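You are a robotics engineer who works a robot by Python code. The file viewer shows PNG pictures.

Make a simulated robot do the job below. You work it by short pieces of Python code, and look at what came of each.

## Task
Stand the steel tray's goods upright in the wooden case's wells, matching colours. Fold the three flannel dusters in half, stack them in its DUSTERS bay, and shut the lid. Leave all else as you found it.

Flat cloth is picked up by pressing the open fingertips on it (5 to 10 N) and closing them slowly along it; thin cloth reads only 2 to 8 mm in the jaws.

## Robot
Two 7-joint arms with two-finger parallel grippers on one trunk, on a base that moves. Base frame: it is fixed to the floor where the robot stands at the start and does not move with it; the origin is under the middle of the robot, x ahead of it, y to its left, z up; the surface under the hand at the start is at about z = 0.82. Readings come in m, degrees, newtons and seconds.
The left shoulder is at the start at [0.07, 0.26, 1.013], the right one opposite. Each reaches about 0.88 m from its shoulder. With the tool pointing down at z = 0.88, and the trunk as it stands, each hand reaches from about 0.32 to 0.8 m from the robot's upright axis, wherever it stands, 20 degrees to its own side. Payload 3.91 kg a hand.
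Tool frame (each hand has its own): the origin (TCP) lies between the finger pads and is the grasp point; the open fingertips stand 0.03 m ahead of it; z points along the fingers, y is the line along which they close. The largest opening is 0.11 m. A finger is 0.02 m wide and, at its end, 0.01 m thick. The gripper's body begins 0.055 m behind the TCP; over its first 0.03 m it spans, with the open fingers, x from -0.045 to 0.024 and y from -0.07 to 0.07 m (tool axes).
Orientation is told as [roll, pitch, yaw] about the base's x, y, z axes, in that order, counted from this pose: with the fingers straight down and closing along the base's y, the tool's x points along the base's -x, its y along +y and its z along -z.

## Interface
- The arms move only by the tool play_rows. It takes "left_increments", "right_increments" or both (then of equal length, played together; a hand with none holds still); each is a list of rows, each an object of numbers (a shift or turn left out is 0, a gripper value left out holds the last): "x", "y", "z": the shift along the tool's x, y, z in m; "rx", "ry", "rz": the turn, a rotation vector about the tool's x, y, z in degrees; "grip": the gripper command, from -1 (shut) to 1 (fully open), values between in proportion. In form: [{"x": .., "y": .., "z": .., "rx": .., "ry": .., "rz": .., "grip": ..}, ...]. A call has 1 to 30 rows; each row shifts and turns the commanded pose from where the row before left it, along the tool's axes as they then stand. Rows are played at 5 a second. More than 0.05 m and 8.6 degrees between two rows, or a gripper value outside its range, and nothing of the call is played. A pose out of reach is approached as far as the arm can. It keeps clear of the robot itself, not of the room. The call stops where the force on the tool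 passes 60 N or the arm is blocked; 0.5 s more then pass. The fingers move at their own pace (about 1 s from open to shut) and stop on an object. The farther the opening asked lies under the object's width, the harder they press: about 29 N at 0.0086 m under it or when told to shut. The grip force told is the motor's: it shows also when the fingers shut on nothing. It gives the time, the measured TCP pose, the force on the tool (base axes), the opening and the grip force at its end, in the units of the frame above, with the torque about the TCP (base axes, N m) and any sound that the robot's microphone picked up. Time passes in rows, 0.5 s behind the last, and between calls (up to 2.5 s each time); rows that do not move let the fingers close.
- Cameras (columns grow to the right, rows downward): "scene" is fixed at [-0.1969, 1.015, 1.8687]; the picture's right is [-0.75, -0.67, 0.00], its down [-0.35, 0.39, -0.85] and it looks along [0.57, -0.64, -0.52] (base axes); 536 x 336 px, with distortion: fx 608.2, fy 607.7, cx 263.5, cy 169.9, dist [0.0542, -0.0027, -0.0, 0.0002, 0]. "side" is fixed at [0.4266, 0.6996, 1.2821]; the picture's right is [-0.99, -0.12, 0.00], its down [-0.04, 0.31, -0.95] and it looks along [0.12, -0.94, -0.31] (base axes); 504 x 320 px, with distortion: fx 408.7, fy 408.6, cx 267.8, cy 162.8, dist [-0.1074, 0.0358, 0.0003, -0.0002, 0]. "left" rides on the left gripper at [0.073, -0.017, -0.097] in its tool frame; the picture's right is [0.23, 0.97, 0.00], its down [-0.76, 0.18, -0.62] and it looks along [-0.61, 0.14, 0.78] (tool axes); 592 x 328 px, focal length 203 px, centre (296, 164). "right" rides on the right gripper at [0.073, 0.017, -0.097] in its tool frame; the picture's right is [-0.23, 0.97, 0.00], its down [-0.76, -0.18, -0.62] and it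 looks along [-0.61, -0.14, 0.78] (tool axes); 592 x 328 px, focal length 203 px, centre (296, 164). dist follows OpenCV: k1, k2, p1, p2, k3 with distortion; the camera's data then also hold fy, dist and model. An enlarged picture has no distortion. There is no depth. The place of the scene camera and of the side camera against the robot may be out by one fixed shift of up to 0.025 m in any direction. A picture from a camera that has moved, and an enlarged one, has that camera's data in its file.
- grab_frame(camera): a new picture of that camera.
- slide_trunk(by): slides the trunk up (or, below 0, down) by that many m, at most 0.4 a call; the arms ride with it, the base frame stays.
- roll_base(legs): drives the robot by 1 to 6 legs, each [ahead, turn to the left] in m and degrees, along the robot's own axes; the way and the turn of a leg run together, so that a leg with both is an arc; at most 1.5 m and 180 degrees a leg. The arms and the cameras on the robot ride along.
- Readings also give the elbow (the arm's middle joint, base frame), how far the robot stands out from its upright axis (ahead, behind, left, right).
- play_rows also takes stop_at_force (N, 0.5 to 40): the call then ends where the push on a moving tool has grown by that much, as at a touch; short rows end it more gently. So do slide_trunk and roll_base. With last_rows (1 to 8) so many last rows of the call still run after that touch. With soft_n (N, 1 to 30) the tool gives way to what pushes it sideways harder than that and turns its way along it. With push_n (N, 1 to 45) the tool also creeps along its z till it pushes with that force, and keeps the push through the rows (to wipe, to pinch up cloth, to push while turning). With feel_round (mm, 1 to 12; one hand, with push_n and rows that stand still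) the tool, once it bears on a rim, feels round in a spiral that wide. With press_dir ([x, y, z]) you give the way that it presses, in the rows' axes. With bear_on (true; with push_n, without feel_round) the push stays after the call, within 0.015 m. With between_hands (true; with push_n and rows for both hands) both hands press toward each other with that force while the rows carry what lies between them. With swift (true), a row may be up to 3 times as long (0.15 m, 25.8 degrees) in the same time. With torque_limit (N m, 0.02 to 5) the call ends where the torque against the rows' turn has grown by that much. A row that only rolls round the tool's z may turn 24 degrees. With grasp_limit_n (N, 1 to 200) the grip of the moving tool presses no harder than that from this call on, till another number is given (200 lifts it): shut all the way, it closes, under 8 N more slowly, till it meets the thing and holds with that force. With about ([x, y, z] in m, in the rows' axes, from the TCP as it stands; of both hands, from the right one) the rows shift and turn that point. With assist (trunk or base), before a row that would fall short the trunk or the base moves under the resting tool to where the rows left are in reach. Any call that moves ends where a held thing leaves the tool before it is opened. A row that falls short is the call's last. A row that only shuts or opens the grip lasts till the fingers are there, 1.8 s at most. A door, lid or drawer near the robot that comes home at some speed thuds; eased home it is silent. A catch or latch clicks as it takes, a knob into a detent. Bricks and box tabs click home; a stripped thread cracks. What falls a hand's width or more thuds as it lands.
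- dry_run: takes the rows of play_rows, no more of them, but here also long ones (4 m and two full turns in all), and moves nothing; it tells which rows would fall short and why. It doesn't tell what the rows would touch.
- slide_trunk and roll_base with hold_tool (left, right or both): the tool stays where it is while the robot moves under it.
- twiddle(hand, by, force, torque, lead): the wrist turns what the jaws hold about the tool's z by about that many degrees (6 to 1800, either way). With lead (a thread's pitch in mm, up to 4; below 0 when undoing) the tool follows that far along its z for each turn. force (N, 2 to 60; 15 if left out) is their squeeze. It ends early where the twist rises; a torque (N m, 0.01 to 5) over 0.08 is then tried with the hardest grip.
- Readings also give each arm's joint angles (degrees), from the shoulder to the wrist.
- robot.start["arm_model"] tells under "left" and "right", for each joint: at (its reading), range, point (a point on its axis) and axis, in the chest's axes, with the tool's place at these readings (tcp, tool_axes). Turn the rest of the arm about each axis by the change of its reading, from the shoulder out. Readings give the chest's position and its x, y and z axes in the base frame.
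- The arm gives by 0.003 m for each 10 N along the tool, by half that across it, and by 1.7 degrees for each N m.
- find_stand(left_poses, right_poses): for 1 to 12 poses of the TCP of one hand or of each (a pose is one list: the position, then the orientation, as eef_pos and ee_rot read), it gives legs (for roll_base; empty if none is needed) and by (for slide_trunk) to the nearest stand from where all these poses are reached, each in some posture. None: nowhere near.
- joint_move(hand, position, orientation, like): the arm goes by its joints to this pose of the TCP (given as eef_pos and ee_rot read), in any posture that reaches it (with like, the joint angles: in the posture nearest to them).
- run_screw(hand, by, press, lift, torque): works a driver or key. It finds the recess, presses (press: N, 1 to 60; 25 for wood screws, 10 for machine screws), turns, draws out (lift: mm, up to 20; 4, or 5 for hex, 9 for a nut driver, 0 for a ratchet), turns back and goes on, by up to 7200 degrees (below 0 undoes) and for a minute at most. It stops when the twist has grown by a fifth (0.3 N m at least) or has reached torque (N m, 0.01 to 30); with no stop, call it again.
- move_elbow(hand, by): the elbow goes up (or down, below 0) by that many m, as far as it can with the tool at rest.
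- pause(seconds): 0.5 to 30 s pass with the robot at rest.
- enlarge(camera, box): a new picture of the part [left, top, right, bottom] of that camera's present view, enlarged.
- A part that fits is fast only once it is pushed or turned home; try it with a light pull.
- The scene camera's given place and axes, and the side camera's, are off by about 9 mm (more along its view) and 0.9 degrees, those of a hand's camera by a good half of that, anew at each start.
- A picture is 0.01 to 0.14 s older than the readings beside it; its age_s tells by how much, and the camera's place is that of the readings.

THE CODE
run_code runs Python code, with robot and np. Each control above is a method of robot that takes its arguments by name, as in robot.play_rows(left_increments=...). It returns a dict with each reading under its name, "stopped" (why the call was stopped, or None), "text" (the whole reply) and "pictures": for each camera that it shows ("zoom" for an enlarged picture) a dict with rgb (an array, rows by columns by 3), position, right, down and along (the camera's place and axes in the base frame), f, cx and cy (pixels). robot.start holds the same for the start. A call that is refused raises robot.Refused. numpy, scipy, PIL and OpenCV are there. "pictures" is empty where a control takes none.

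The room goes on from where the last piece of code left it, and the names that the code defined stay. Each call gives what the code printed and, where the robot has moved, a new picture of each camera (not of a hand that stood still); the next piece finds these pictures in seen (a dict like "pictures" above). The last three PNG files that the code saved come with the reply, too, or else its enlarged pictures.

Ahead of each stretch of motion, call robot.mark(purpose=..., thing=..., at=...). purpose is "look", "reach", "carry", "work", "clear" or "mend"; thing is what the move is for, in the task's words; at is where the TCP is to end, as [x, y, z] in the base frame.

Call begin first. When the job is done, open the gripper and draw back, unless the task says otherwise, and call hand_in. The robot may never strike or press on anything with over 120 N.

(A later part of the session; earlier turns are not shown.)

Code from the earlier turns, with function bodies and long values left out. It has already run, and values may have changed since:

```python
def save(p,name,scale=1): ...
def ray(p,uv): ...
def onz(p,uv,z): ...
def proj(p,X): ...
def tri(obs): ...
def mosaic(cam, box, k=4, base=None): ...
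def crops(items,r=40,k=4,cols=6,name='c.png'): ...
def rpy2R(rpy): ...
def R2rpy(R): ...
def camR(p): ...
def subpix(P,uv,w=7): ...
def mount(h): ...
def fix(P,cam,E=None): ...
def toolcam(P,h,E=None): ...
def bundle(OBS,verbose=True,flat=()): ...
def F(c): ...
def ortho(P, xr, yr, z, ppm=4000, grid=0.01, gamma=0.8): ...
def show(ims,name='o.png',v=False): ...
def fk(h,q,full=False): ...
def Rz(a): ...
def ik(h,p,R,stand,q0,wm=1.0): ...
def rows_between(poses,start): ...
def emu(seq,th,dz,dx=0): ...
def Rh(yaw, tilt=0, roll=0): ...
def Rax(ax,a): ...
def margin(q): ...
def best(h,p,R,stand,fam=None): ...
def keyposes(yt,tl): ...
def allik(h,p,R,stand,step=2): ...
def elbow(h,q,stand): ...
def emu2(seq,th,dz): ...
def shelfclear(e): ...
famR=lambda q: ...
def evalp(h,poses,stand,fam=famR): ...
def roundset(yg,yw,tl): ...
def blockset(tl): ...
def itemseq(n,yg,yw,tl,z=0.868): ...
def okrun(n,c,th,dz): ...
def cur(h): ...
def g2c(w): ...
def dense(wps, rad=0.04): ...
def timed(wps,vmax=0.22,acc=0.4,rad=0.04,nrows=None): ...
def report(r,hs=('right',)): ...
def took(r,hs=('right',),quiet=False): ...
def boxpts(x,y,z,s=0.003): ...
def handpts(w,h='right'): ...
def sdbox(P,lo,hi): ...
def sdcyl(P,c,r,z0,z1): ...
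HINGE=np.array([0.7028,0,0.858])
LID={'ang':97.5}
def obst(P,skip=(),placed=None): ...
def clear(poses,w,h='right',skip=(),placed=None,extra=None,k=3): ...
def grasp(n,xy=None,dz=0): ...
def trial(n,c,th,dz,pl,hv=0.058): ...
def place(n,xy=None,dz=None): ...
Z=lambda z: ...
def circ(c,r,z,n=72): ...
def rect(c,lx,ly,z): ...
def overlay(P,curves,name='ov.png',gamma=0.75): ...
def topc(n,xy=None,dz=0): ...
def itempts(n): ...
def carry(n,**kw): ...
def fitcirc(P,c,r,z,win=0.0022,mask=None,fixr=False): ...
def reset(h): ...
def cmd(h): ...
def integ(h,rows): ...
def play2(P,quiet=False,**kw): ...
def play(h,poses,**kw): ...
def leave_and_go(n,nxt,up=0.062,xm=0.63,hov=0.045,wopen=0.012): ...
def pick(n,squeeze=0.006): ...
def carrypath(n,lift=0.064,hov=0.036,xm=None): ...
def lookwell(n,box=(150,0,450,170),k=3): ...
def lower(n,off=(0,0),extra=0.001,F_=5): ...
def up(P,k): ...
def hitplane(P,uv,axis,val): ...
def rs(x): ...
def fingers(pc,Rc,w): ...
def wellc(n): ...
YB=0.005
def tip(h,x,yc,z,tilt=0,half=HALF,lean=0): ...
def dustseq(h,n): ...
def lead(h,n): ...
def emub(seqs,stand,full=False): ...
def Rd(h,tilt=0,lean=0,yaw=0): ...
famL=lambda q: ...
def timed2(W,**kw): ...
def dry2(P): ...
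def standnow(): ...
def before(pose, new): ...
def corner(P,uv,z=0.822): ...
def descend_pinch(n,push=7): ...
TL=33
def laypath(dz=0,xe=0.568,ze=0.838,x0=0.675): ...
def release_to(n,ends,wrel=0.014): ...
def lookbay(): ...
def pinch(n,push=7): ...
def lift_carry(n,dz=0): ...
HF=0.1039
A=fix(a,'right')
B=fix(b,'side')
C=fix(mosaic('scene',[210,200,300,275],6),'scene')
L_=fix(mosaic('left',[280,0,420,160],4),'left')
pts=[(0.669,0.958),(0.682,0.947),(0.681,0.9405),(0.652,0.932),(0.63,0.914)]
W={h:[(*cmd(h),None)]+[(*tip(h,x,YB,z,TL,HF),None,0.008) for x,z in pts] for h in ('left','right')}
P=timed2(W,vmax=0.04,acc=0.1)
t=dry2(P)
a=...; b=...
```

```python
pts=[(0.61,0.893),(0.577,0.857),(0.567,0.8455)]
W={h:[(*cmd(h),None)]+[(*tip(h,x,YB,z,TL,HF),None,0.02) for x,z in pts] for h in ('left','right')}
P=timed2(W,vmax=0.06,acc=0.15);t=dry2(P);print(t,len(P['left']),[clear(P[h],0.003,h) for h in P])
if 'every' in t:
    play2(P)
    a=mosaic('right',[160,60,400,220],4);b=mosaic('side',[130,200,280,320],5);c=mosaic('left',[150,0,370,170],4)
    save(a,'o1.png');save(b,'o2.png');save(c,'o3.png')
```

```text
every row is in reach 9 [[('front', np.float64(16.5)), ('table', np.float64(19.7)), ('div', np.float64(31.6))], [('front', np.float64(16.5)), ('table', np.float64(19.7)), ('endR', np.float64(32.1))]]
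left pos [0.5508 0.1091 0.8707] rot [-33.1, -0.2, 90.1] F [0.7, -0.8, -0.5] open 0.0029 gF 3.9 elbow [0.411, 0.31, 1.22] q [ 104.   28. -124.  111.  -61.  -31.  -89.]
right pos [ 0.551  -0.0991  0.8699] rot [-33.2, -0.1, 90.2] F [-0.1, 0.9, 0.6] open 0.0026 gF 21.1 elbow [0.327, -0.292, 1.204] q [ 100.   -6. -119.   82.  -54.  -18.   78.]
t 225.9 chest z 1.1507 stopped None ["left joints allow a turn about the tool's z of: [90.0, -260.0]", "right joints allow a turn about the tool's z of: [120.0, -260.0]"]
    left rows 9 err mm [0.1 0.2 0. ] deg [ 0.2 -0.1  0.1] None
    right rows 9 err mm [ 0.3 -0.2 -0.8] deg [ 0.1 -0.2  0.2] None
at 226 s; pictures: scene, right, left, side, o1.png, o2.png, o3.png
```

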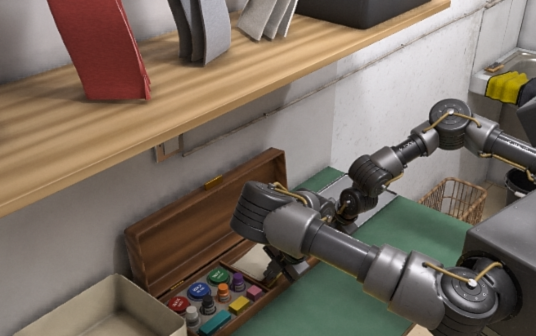

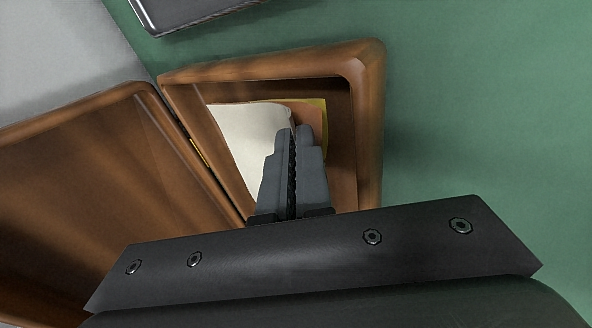

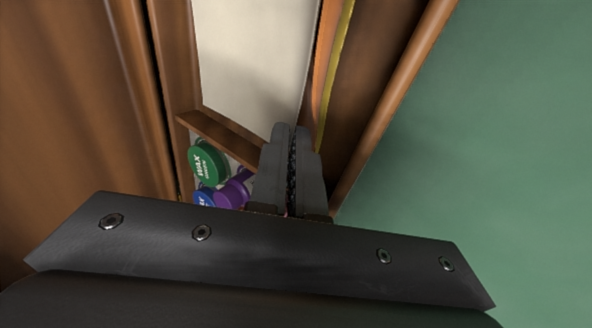

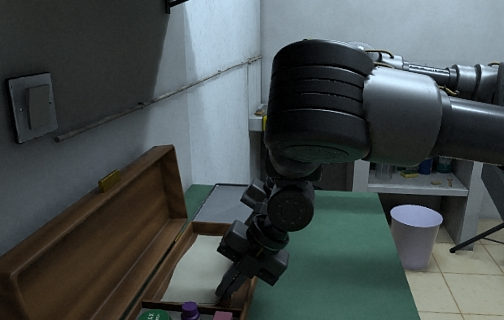

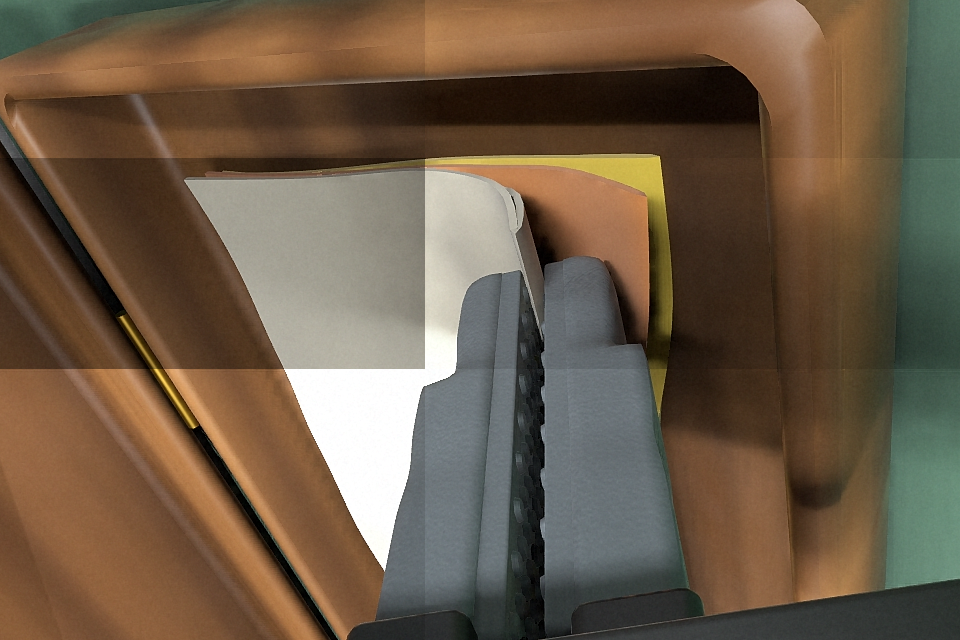

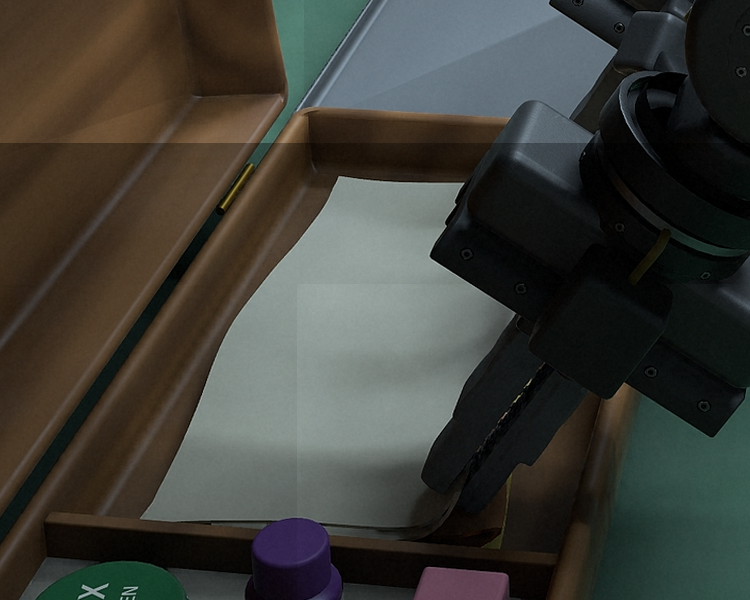

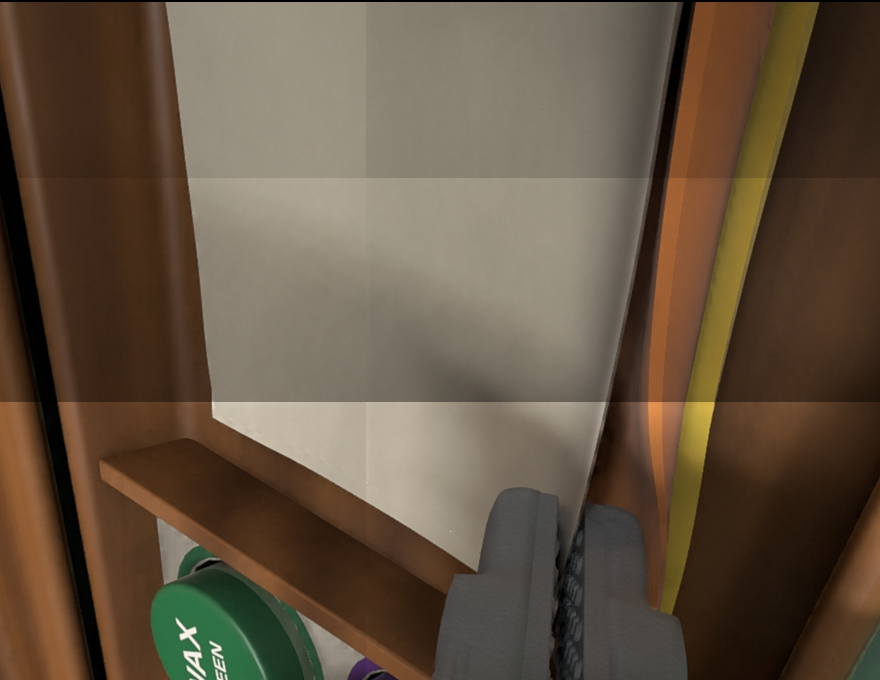

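```python
cp={h:cmd(h) for h in ('left','right')};W={}
for h in cp:
    p,R=cp[h];u=-R[:,2];W[h]=[(p,R,None),(p+0.032*u,R,None,0.01),(*tip(h,0.558,YB,0.888,18,0.098),None)]
P=timed2(W,vmax=0.08,acc=0.15);P={h:[(*cp[h],g2c(0.014))]+P[h] for h in P}
t=dry2(P);print(t,[clear(P[h],0.014,h,k=2) for h in P])
robot.mark(purpose='clear',thing='white flannel duster',at=P['right'][-1][0].tolist())
if 'every' in t:
    play2(P)
    a=fix(mosaic('right',[180,30,400,220],4),'right');b=fix(mosaic('side',[130,200,280,320],5),'side');c=fix(mosaic('left',[150,0,370,170],4),'left')
    save(a,'o1.png');save(b,'o2.png');save(c,'o3.png')
```

```text
every row is in reach [[('front', np.float64(11.1)), ('table', np.float64(16.7))], [('front', np.float64(11.0)), ('table', np.float64(16.5))]]
left pos [0.5492 0.1028 0.9168] rot [-18.1, -0.1, 90.1] F [0.3, 0.0, -0.3] open 0.0138 gF 0.1 elbow [0.402, 0.311, 1.254] q [ 110.   28. -119.  104.  -66.   -5.  -96.]
right pos [ 0.5486 -0.093   0.9166] rot [-18.3, 0.1, 90.2] F [-0.2, 0.5, 0.5] open 0.0135 gF 0.1 elbow [0.321, -0.269, 1.234] q [ 105.   -9. -116.   70.  -62.    7.   71.]
t 229.0 chest z 1.1499 stopped None ["left joints allow a turn about the tool's z of: [80.0, -270.0]", "right joints allow a turn about the tool's z of: [110.0, -260.0]"]
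    left rows 13 err mm [ 0.5 -0.2  0.3] deg [ 0.1 -0.1  0.1] None
    right rows 13 err mm [-0.1  0.   0.1] deg [-0.1 -0.3  0.2] None
at 229 s; pictures: scene, right, left, side, o1.png, o2.png, o3.png
```

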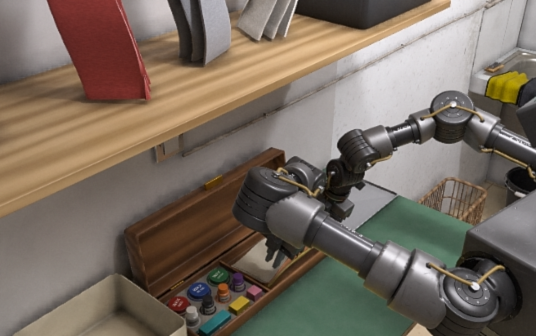

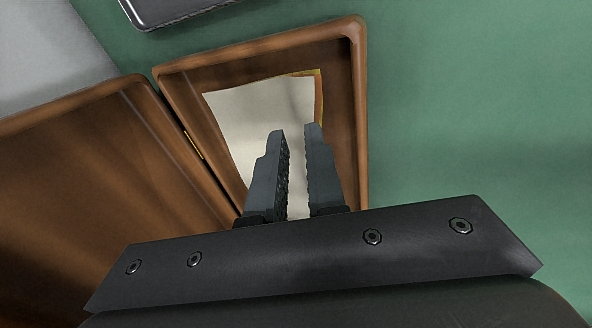

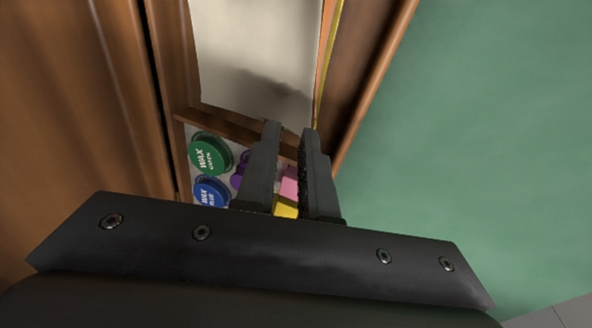

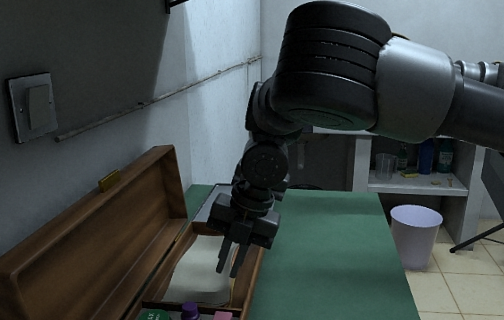

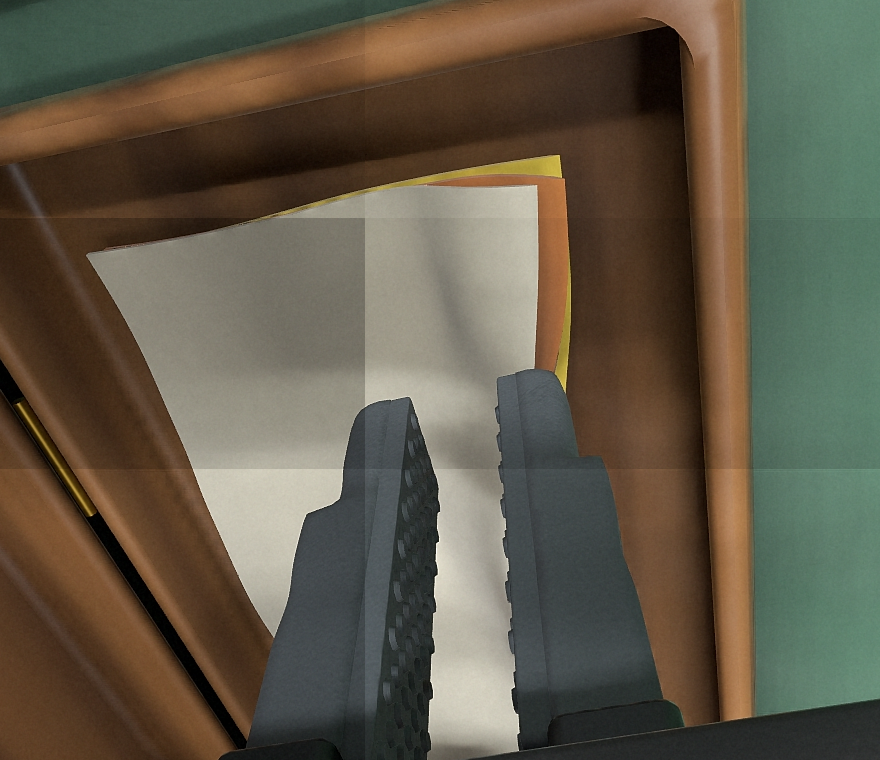

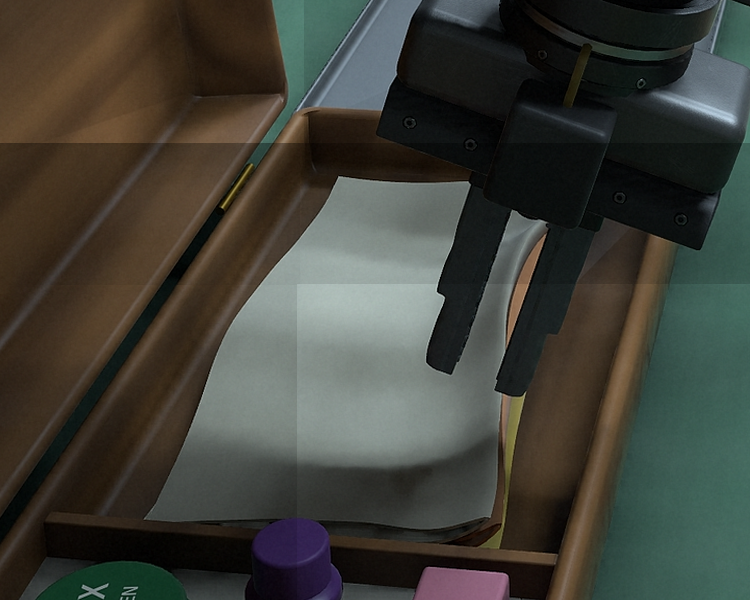

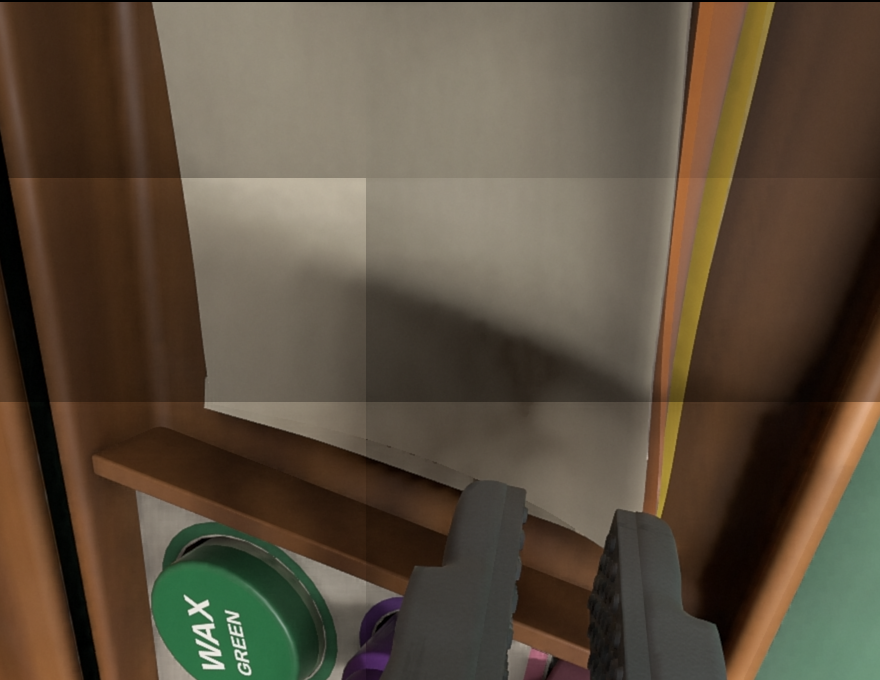

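```python
sc_=fix(mosaic('scene',[225,225,335,295],6),'scene');save(sc_,'o1.png',1.5)
def curve_tri(P1,c1,P2,c2):
    c2=np.array(c2,float);t=np.linspace(0,len(c2)-1,400);cc=np.stack([np.interp(t,np.arange(len(c2)),c2[:,k]) for k in (0,1)],1)
    for uv in c1:
        R_=[tri([(P1,uv),(P2,q)]) for q in cc];i=np.argmin([r[1][0] for r in R_]);print(uv,R_[i][0],R_[i][1].round(4))
curve_tri(c,[(693,5),(683,100),(672,200),(662,300),(653,400),(645,500)],b,[(547,222),(522,265),(508,300),(504,340),(502,400),(498,460),(491,518)])
print(tri([(a,(537,186)),(b,(549,221))]))
```

```text
(693, 5) [0.5641 0.0267 0.8662] [0. 0.]
(683, 100) [0.5587 0.0366 0.8827] [0. 0.]
(672, 200) [0.5607 0.0508 0.8622] [0. 0.]
(662, 300) [0.5579 0.0656 0.8621] [0. 0.]
(653, 400) [0.5547 0.0831 0.8604] [0. 0.]
(645, 500) [0.5515 0.1063 0.8532] [0. 0.]
(array([ 0.5666, -0.1122,  0.8216]), array([0.0085, 0.0085]))
at 229 s; pictures: o1.png
```

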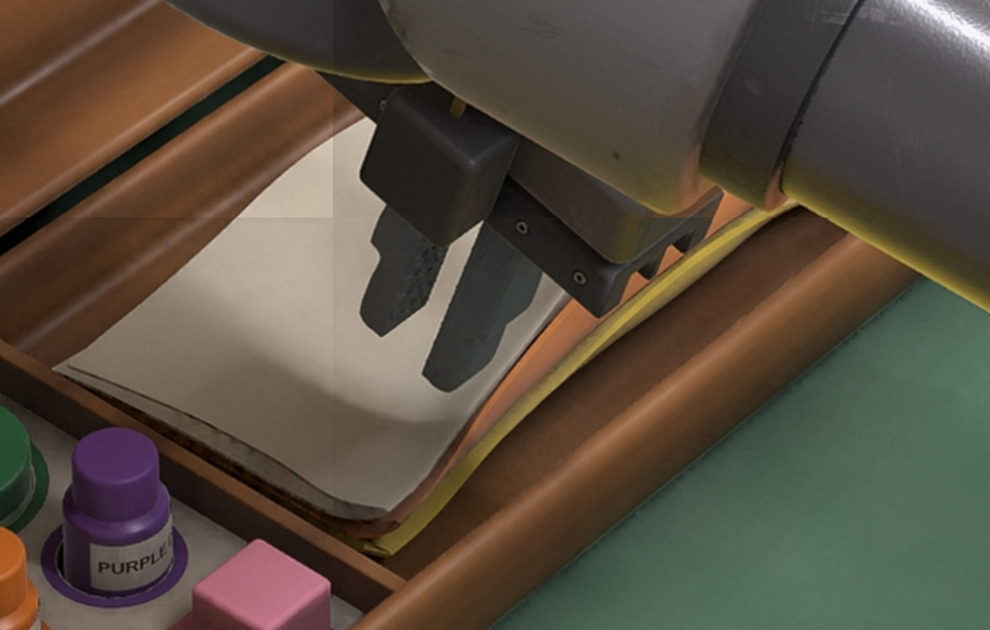

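```python
def Rl(t): return Rax('y',-t)@Rh(180)
TAB=dict(r=0.201,n=0.018,y=0.113)
def tabpt(phi): return HINGE+Rax('y',phi)@np.array([-TAB['r'],0,TAB['n']])+[0,TAB['y'],0]
def lidpose(phi,t0=33,t1=62,back=0):
    t=t1+(t0-t1)*phi/LID['ang'];R=Rl(t);return tabpt(phi)-(0.024+back)*R[:,2],R
print(tabpt(97.5),tabpt(0))
pre=lidpose(97.5,back=0.04)
W={'left':[(*cmd('left'),None),(np.array([0.57,0.125,1.0]),Rax('y',-24)@Rh(115),None,0.06),(pre[0]+[-0.03,0,0.005],Rax('y',-33)@Rh(172),0.08,0.02),(*pre,None)]}
def ptip(x,y,z,t): R=Rd('right',t);return np.array([x,y,z])-0.03*R[:,2],R
W['right']=[(*cmd('right'),None),(*ptip(0.588,-0.04,0.888,12),0.004,0.02),(*ptip(0.586,-0.005,0.873,10),None)]
P=timed2(W,vmax=0.2,acc=0.3);print(dry2(P),len(P['left']),clear(P['left'],0.08,'left'),clear(P['right'],0.004))
seq={'left':[q[:2] for q in P['left'][1::2]]+[pre]+[lidpose(f) for f in np.linspace(97.5,0,9)]}
seq['right']=[ptip(0.586,-0.005,0.873,10)]*(len(seq['left'])-9)+[(np.array([0.42,-0.25,1.0]),Rd('right'))]*9
seq['right'][:len(P['right'][1::2])]=[q[:2] for q in P['right'][1::2]]
print(dry2(seq))
st_=(*standnow(),1.15)
for f in (97.5,70,45,20,0):
    LID['ang']=97.5;q=lidpose(f);LID['ang']=f
    qq,m=best('left',*q,st_,lambda q:(q[:,2]<-30));print(f,clear([q],0.062,'left',k=4),m,None if qq is None else (qq.round(),elbow('left',qq,st_).round(2)))
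LID['ang']=97.5
```

```text
[0.7469 0.113  1.0549] [0.5018 0.113  0.876 ]
right hand would fall short: row 10, 11, 12, 13, 14, 15 (row 10: joint 2 at its end (1 is at the shoulder); short by 0.007 m and 1.0 degrees; no clear posture reaches the last pose from here; it does with the base 0.1 m ahead and 0.0 to the left; it does with the tool turned by [10.0, -11.0, 2.0] degrees about the base axes; with assist the robot looks for a place from which the rows are in reach) 18 [('front', np.float64(21.0)), ('tab', np.float64(27.6)), ('lid', np.float64(34.4))] [('front', np.float64(38.8)), ('endR', np.float64(48.2)), ('table', np.float64(51.1))]
left hand would fall short: row 18, 19 (row 18: joint 3, 5 at its end (1 is at the shoulder); short by 0.013 m and 1.0 degrees; another posture of the arm reaches the last pose; with assist the robot looks for a place from which the rows are in reach)
right hand would fall short: row 5, 6, 7, 8, 9, 10, 11 (row 5: joint 2 at its end (1 is at the shoulder); short by 0.009 m and 1.0 degrees; another posture of the arm reaches the last pose; with assist the robot looks for a place from which the rows are in reach)
97.5 [('tab', np.float64(-0.0)), ('lid', np.float64(1.9)), ('wall', np.float64(21.8)), ('shelf', np.float64(124.4))] 23.395473452606936 (array([ 117.,   18., -124.,   60.,  -61.,    8.,  -34.]), array([0.39, 0.25, 1.3 ]))
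70 [('tab', np.float64(-0.0)), ('lid', np.float64(3.8)), ('wall', np.float64(127.6)), ('shelf', np.float64(143.3))] 22.719928862775873 (array([ 126.,   27., -124.,   99.,  -61.,  -12.,  -10.]), array([0.36, 0.31, 1.34]))
45 [('tab', np.float64(-0.0)), ('lid', np.float64(6.4)), ('purple', np.float64(129.6)), ('pink', np.float64(145.2))] 17.00429211765298 (array([ 126.,   25., -128.,  123.,  -67.,  -31.,   14.]), array([0.36, 0.31, 1.34]))
20 [('tab', np.float64(-0.0)), ('lid', np.float64(4.8)), ('front', np.float64(75.0)), ('pink', np.float64(77.7))] 8.774002037649524 (array([  32.,   30.,  -38.,  135.,    2., -105., -130.]), array([0.28, 0.35, 0.88]))
0 [('tab', np.float64(-0.0)), ('lid', np.float64(3.0)), ('front', np.float64(14.2)), ('div', np.float64(20.7))] 10.414957618973375 (array([ 43.,  43., -64., 134., -28., -97., -76.]), array([0.3 , 0.42, 0.94]))
at 229 s; pictures: scene, side
```

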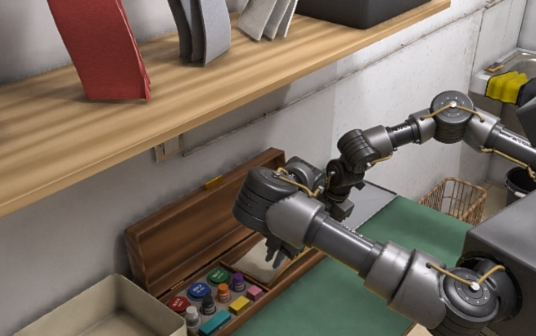

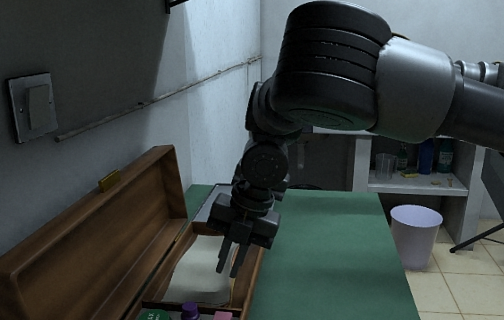

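```python
def ptip(x,y,z,t): R=Rd('left',t);return np.array([x,y,z])-0.03*R[:,2],R
p,R=cmd('right')
W={'left':[(*cmd('left'),None),(*ptip(0.588,0.04,0.888,12),0.003,0.02),(*ptip(0.587,0.0,0.872,8),None)],
   'right':[(p,R,None),(p+[-0.02,-0.08,0.04],Rd('right',12),None,0.05),(np.array([0.40,-0.33,1.0]),Rd('right',0),0.06)]}
P=timed2(W,vmax=0.2,acc=0.3)
pat=[(*ptip(x,0.0,z,8),None) for x,z in ((0.58,0.865),(0.573,0.858),(0.566,0.852),(0.562,0.847),(0.561,0.843),(0.561,0.839))]
t=dry2({'left':P['left']+pat,'right':P['right']+[P['right'][-1]]*len(pat)});print(t,clear(P['left']+pat,0.014,'left'),clear(P['right'],0.06))
if 'every' in t:
    robot.mark(purpose='work',thing='white flannel duster',at=pat[-1][0].tolist())
    play2(P)
    play('left',pat,stop_at_force=4)
    c=fix(mosaic('left',[150,0,400,200],3),'left');b=fix(mosaic('side',[130,200,280,320],5),'side');save(c,'o1.png');save(b,'o2.png')
```

```text
every row is in reach [('front', np.float64(16.2)), ('table', np.float64(16.7)), ('div', np.float64(50.6))] [('front', np.float64(23.2)), ('endR', np.float64(34.9)), ('table', np.float64(60.2))]
left pos [ 0.5827 -0.0001  0.9016] rot [-8.3, -0.2, 90.2] F [0.4, 0.1, 0.0] open 0.0039 gF 0.1 elbow [0.418, 0.191, 1.23] q [ 104.   10. -118.   74.  -67.   12. -104.]
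right pos [ 0.4004 -0.3308  0.9995] rot [-0.3, 0.0, 89.9] F [0.1, 0.4, 0.4] open 0.0598 gF 0.0 elbow [0.224, -0.489, 1.324] q [ 122.   26. -119.  106.  -69.   24.   65.]
t 231.7 chest z 1.1503 stopped None ["left joints allow a turn about the tool's z of: [80.0, -280.0]", "right joints allow a turn about the tool's z of: [110.0, -240.0]"]
    left rows 11 err mm [-0.1 -0.1 -0.1] deg [ 0.2 -0.3  0.2] None
    right rows 11 err mm [ 0.4 -0.8 -0.5] deg [-0.  -0.3 -0.1] None
left pos [0.5572 0.0002 0.868 ] rot [-8.3, -0.1, 90.1] F [0.1, -0.2, 0.1] open 0.0034 gF 0.0 elbow [0.422, 0.2, 1.211] q [ 102.   12. -117.   81.  -66.    7.  -99.]
t 234.1 chest z 1.1503 stopped None ["left joints allow a turn about the tool's z of: [80.0, -280.0]"]
    left rows 6 err mm [ 0.4  0.2 -0.7] deg [ 0.1 -0.3  0.1] None
at 234 s; pictures: scene, right, left, side, o1.png, o2.png
```

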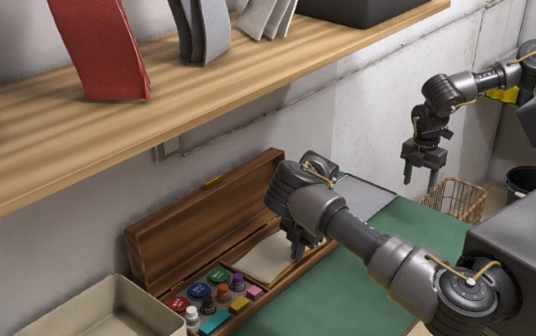

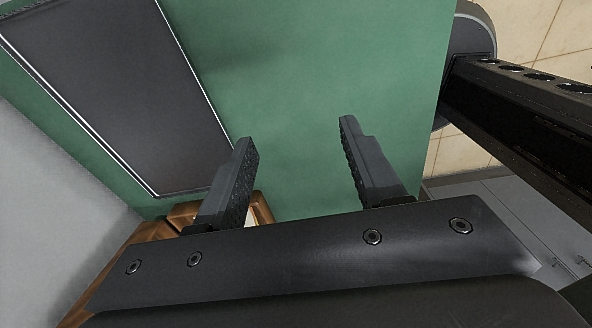

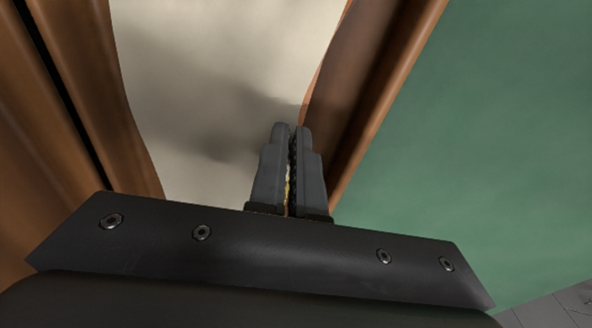

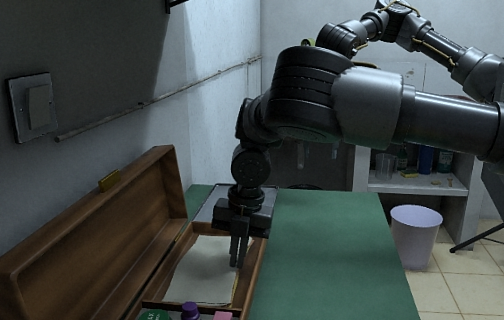

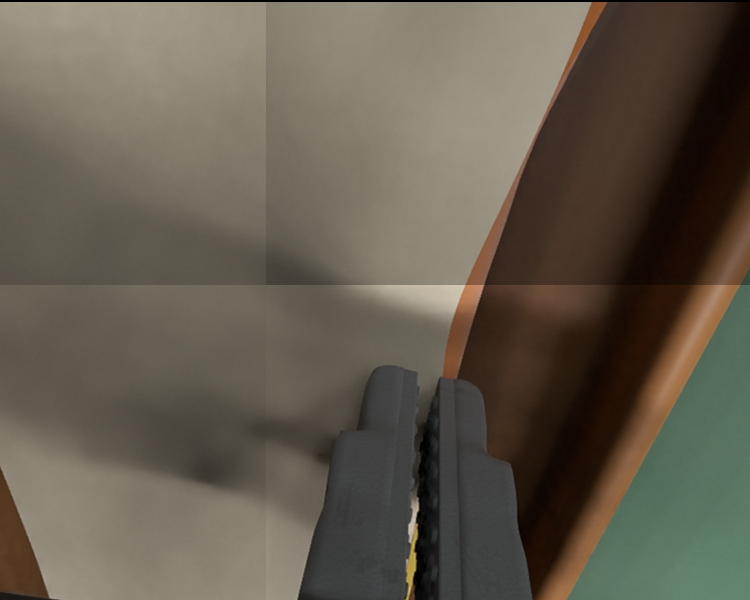

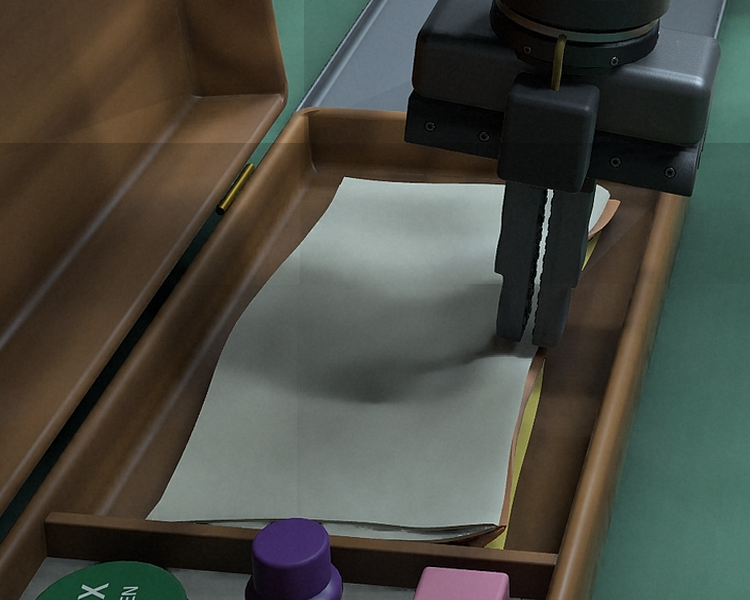

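```python
T0,T1=33,50
def lidpose(phi,back=0,a0=97.5):
    t=T1+(T0-T1)*phi/a0;R=Rl(t);return tabpt(phi)-(0.024+back)*R[:,2],R
pre=lidpose(97.5,back=0.04);p,R=cmd('left')
W=[(p,R,None),(p+Z(0.04),R,None,0.02),(np.array([0.59,0.06,1.01]),Rax('y',-22)@Rh(125),0.08,0.06),(pre[0]+[-0.03,0,0.005],Rax('y',-33)@Rh(174),None,0.02),(*pre,None)]
P=timed(W,vmax=0.2,acc=0.3)
t=dry2({'left':P+[lidpose(f) for f in np.linspace(97.5,0,9)]});print(t,len(P),clear(P[:3],0.004,'left'),clear(P[3:],0.08,'left'))
if 'every' in t:
    robot.mark(purpose='reach',thing="wooden case's lid",at=lidpose(97.5)[0].tolist())
    play('left',P)
    b,c=lookbay()
    Lt=fix(mosaic('left',[180,30,420,230],4),'left')
    def tabbox(phi,r0=0.1875,r1=0.207,n0=0.0155,n1=0.0205,y0=0.083,y1=0.143):
        M=Rax('y',phi);return [HINGE+np.array([[-r0,y0,n],[-r1,y0,n],[-r1,y1,n],[-r0,y1,n],[-r0,y0,n]])@M.T for n in (n0,n1)]
    overlay(Lt,tabbox(97.5),'o1.png',0.7)
```

```text
every row is in reach 20 [('front', np.float64(25.7)), ('table', np.float64(26.9)), ('lid', np.float64(109.0))] [('tab', np.float64(27.6)), ('front', np.float64(32.0)), ('lid', np.float64(34.4))]
left pos [0.7119 0.1127 1.1082] rot [-0.1, 33.1, -180.0] F [0.0, -0.1, -0.6] open 0.0801 gF 0.2 elbow [0.388, 0.265, 1.315] q [ 119.   20. -115.   64.  -69.    4.  -35.]
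t 238.5 chest z 1.1507 stopped None ["left joints allow a turn about the tool's z of: [150.0, -210.0]"]
    left rows 20 err mm [-0.1 -0.3 -0.4] deg [ 0.08 -0.1   0.05] None
at 239 s; pictures: scene, left, side, o2.png, o3.png, o1.png
```

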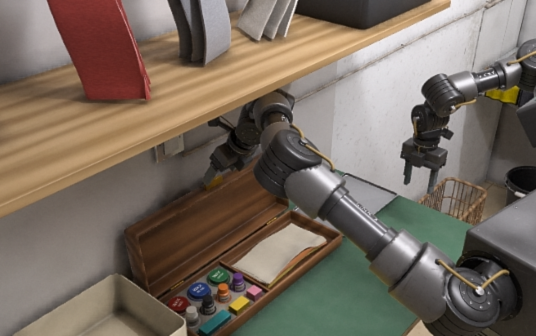

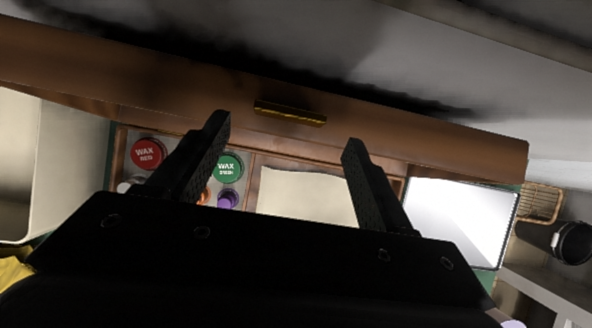

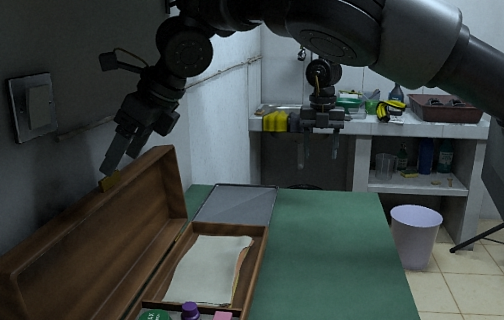

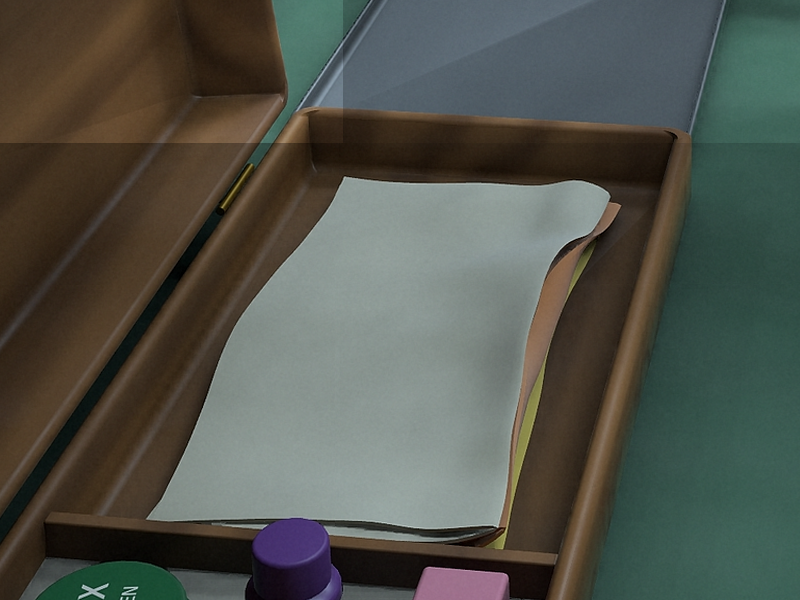

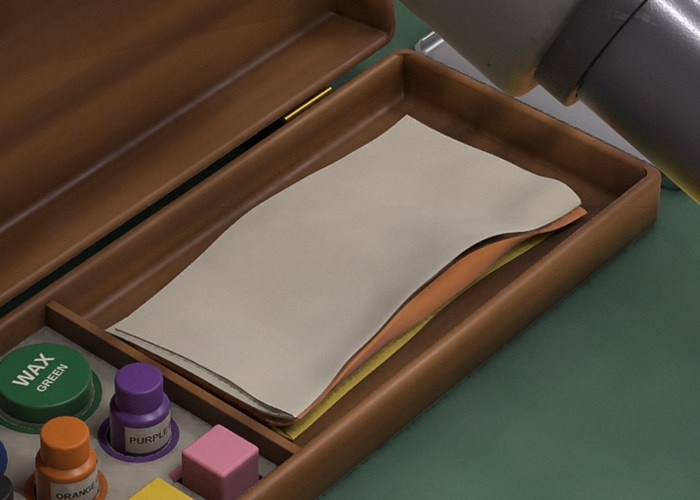

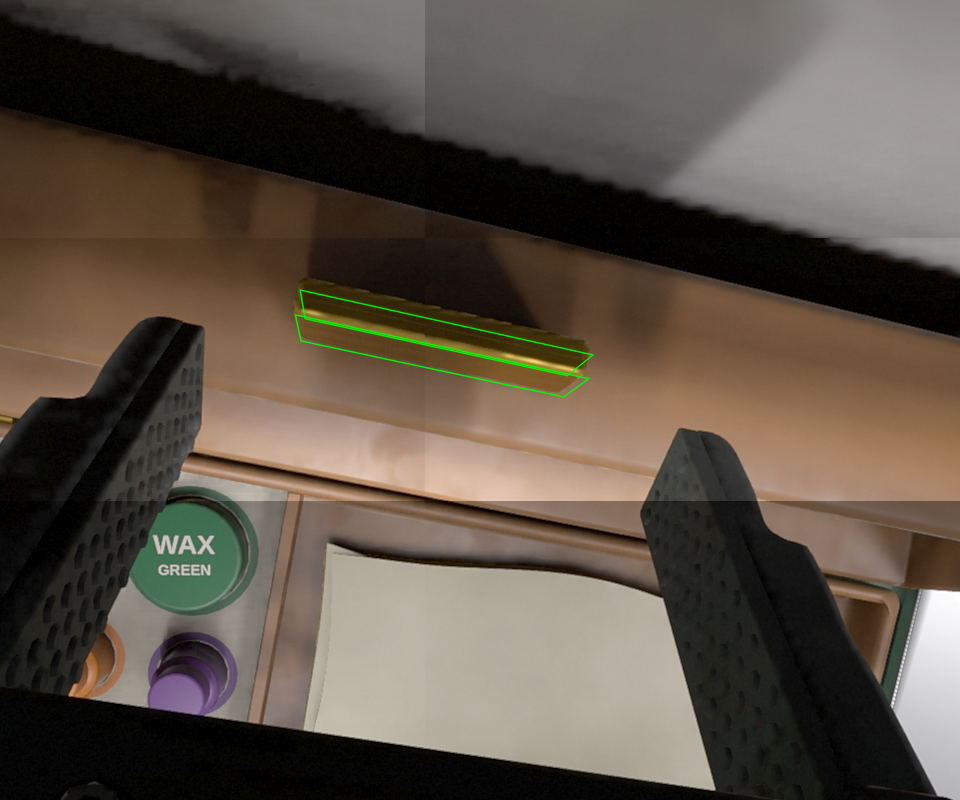

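```python
Sd=up(fix(mosaic('side',[85,150,145,205],6),'side'),2)
a=overlay(Sd,tabbox(97.5,n0=0.0165,n1=0.0225,y0=0.0838,y1=0.1438),'o1.png',0.6)
Sc=up(fix(mosaic('scene',[185,155,245,210],6),'scene'),2)
b_=overlay(Sc,tabbox(97.5,n0=0.0165,n1=0.0225,y0=0.0838,y1=0.1438),'o1.png',0.6);show([a,b_],'o1.png')
c=fix(mosaic('scene',[150,255,290,336],6),'scene');save(c,'o2.png')
```

```text
at 239 s; pictures: o1.png, o2.png
```

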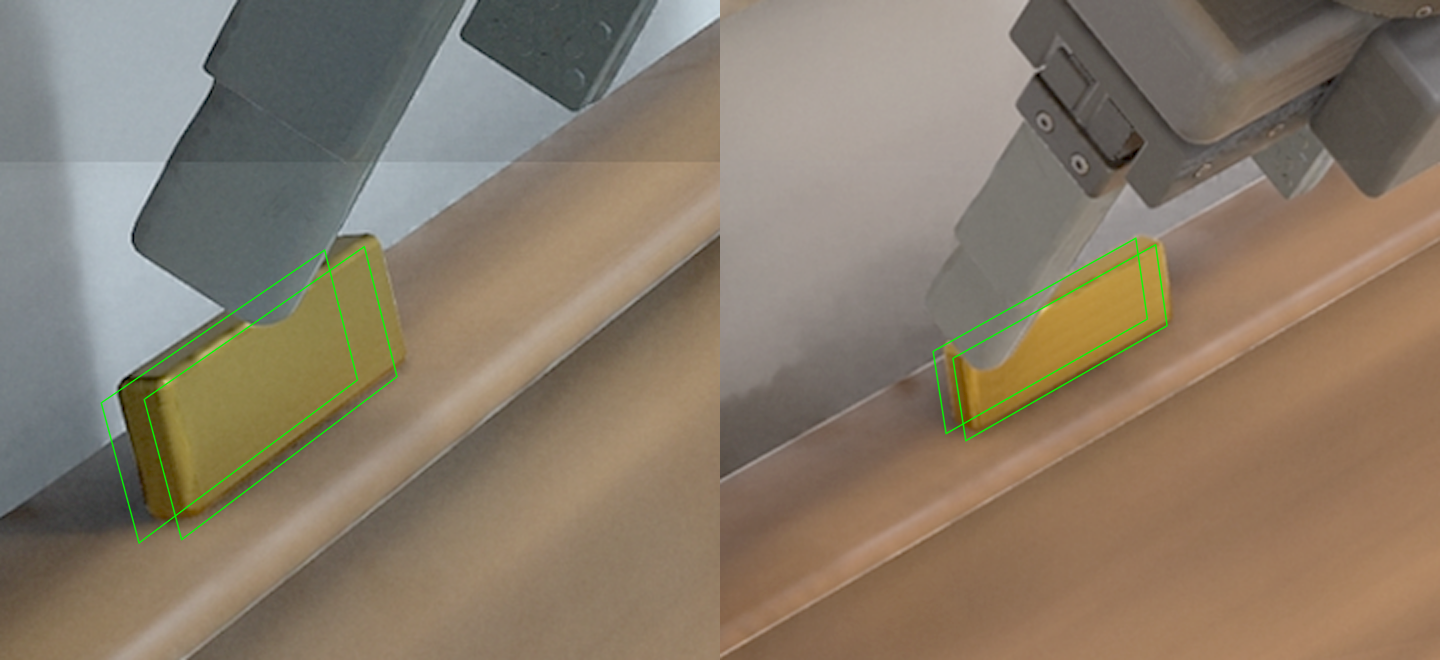

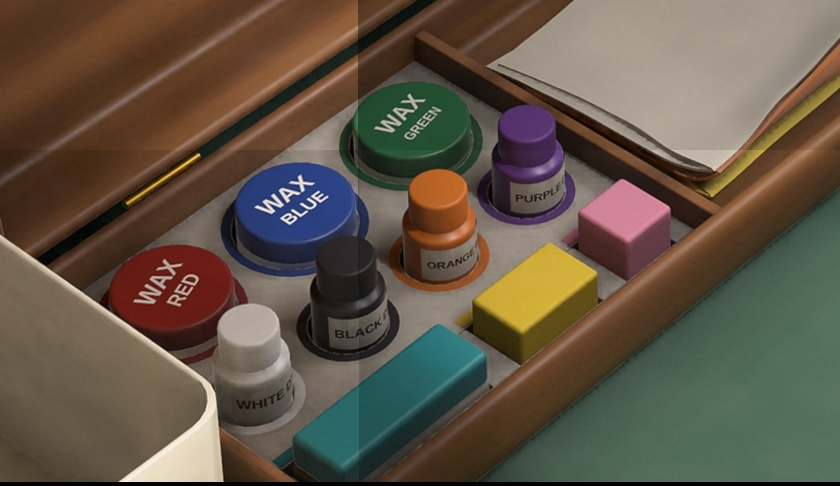

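```python
TAB.update(r=0.2022,n=0.0185,y=0.1135)
g=lidpose(97.5)
P=timed([(*cmd('left'),None),(*g,None)],vmax=0.08,acc=0.2)+[(*g,None),(*g,g2c(0.054))]
r=play('left',P)
Sd=up(fix(mosaic('side',[85,150,145,205],6),'side'),2);overlay(Sd,[],'o1.png',0.6);None
```

```text
left pos [0.7343 0.1136 1.0756] rot [-0.2, 33.1, 180.0] F [1.0, 1.3, -0.4] open 0.0598 gF 17.4 elbow [0.399, 0.253, 1.292] q [ 115.   19. -117.   59.  -65.    4.  -38.]
t 240.8 chest z 1.1506 stopped None ["left joints allow a turn about the tool's z of: [150.0, -220.0]"]
    left rows 6 err mm [-0.2  0.1 -0.6] deg [ 0.17 -0.1   0.11] None
at 241 s; pictures: scene, left, side, o1.png
```

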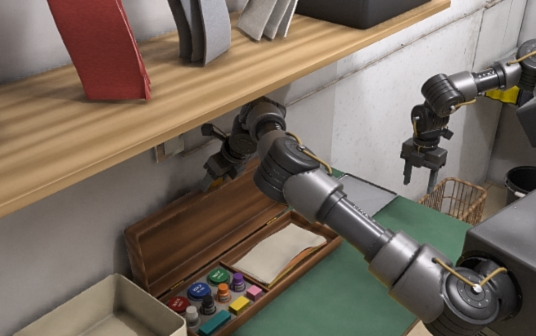

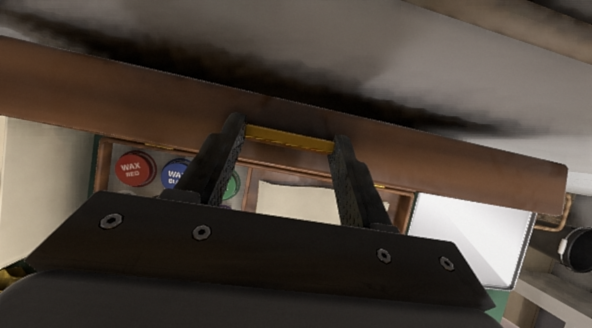

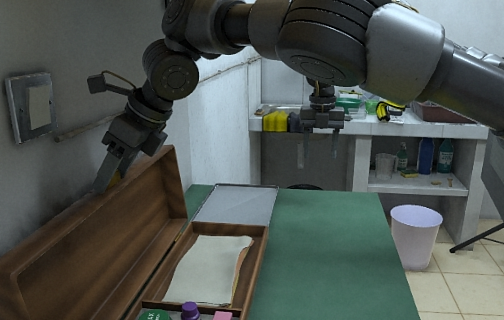

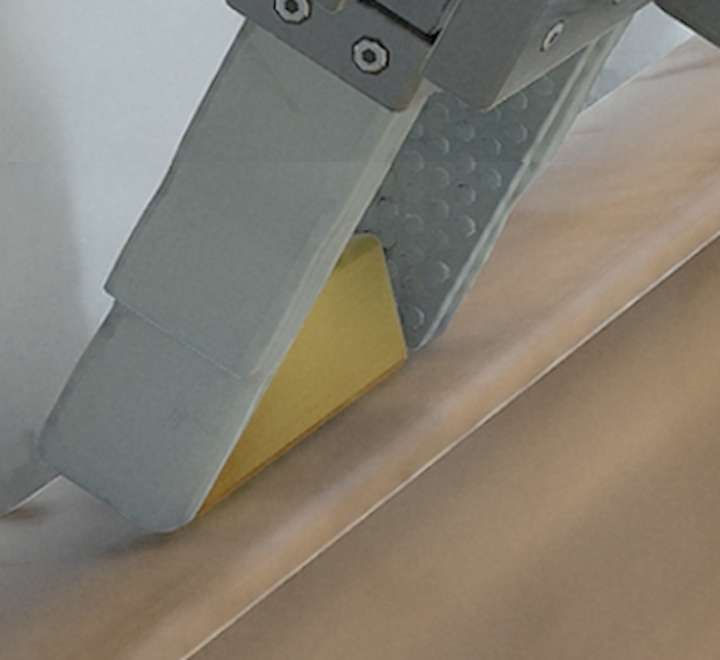

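```python
def arc(f0,f1,n):
    s=np.linspace(0,1,n+1)[1:];s=0.35*s+0.65*(3*s**2-2*s**3)
    return [(*lidpose(f0+(f1-f0)*k),None) for k in s]
robot.mark(purpose='work',thing="wooden case's lid",at=lidpose(0)[0].tolist())
r=play('left',arc(97.5,50,11))
Lt=fix(mosaic('left',[200,70,400,200],4),'left');overlay(Lt,tabbox(50,0.189,0.209),'o1.png',0.7);None
```

```text
left pos [0.5711 0.1137 1.0422] rot [0.1, 41.5, -179.9] F [1.3, 0.2, -1.8] open 0.0598 gF 17.4 elbow [0.369, 0.333, 1.321] q [ 122.   31. -117.  115.  -72.  -20.    2.]
t 243.6 chest z 1.1504 stopped None ["left joints allow a turn about the tool's z of: [180.0, -170.0]"]
    left rows 11 err mm [-0.1  0.2 -0.6] deg [-0.07 -0.22  0.03] None
at 244 s; pictures: scene, left, side, o1.png
```

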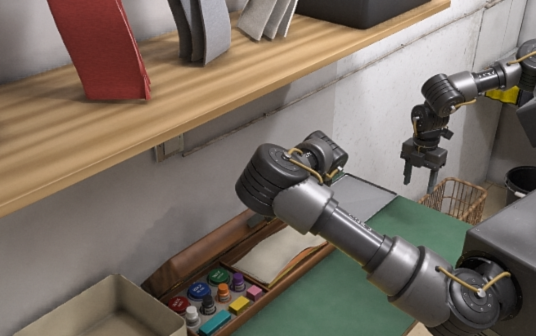

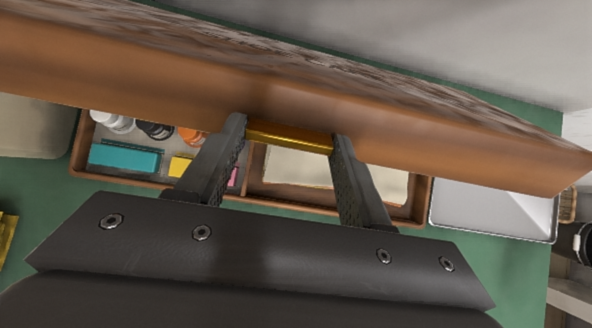

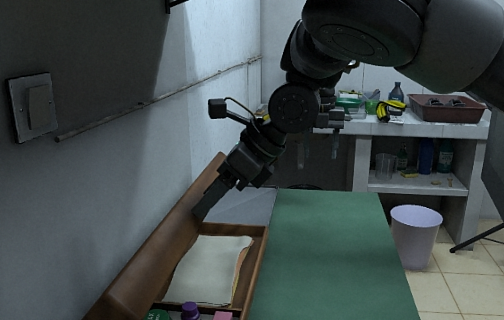

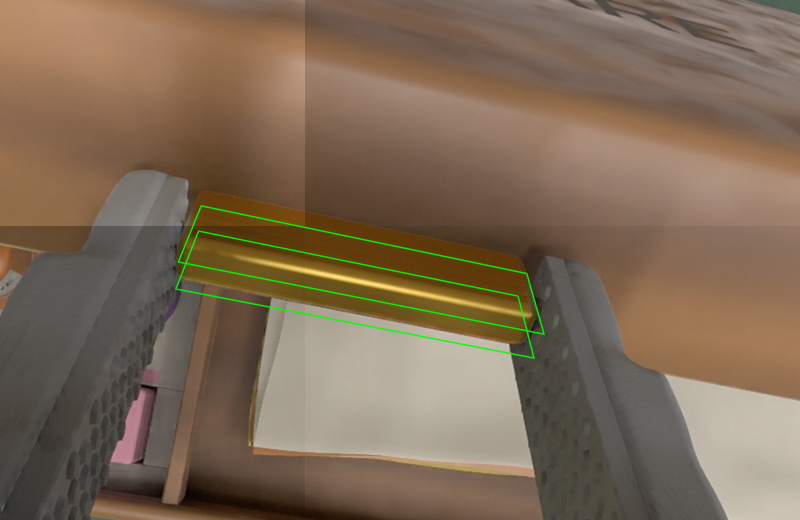

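```python
P=arc(50,4,12);t=dry2({'left':P+[(*lidpose(-2),None)]});print(t)
if 'every' in t:
    r=play('left',P)
    if r['stopped'] is None:
        r=play('left',[(*lidpose(f),None) for f in (3,2,1.2,0.5,-0.2,-0.9,-1.6,-2.3)],stop_at_force=5)
        b=fix(mosaic('side',[130,180,300,320],4),'side');c=fix(mosaic('scene',[140,190,360,336],4),'scene');save(b,'o1.png');save(c,'o2.png')
```

```text
every row is in reach
left pos [0.4837 0.1136 0.9059] rot [0.1, 49.4, -180.0] F [-0.7, 1.7, -2.7] open 0.0598 gF 17.8 elbow [0.404, 0.186, 1.276] q [ 113.    8. -143.  134.  -75.  -51.   51.]
t 246.2 chest z 1.1496 stopped None ["left joints allow a turn about the tool's z of: [220.0, -120.0]"]
    left rows 12 err mm [-0.5  0.1 -0.3] deg [-0.07 -0.1  -0.08] None
left pos [0.4814 0.1136 0.8887] rot [0.1, 50.1, -180.0] F [-0.5, 0.0, -1.7] open 0.0598 gF 17.6 elbow [0.409, 0.169, 1.256] q [ 110.    5. -145.  133.  -77.  -54.   56.]
t 248.4 chest z 1.1497 stopped stopped in row 8 (left hand): the force on the tool changed by as much as was asked; the commanded pose now lies on the row's line, as far along as the tool got ["left joints allow a turn about the tool's z of: [220.0, -110.0]", 'heard: thud', "stopped in row 8 (left hand): the force on the tool changed by as much as was asked; the commanded pose now lies on the row's line, as far along as the tool got"]
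    left rows 8 err mm [-0.1  0.1  5. ] deg [-0.06  0.3  -0.08] stopped in row 8 (left hand): the force on the tool changed by as much as was asked; the commanded pose now lies on the row's line, as far along as the tool got
at 248 s; pictures: scene, left, side, o1.png, o2.png
```

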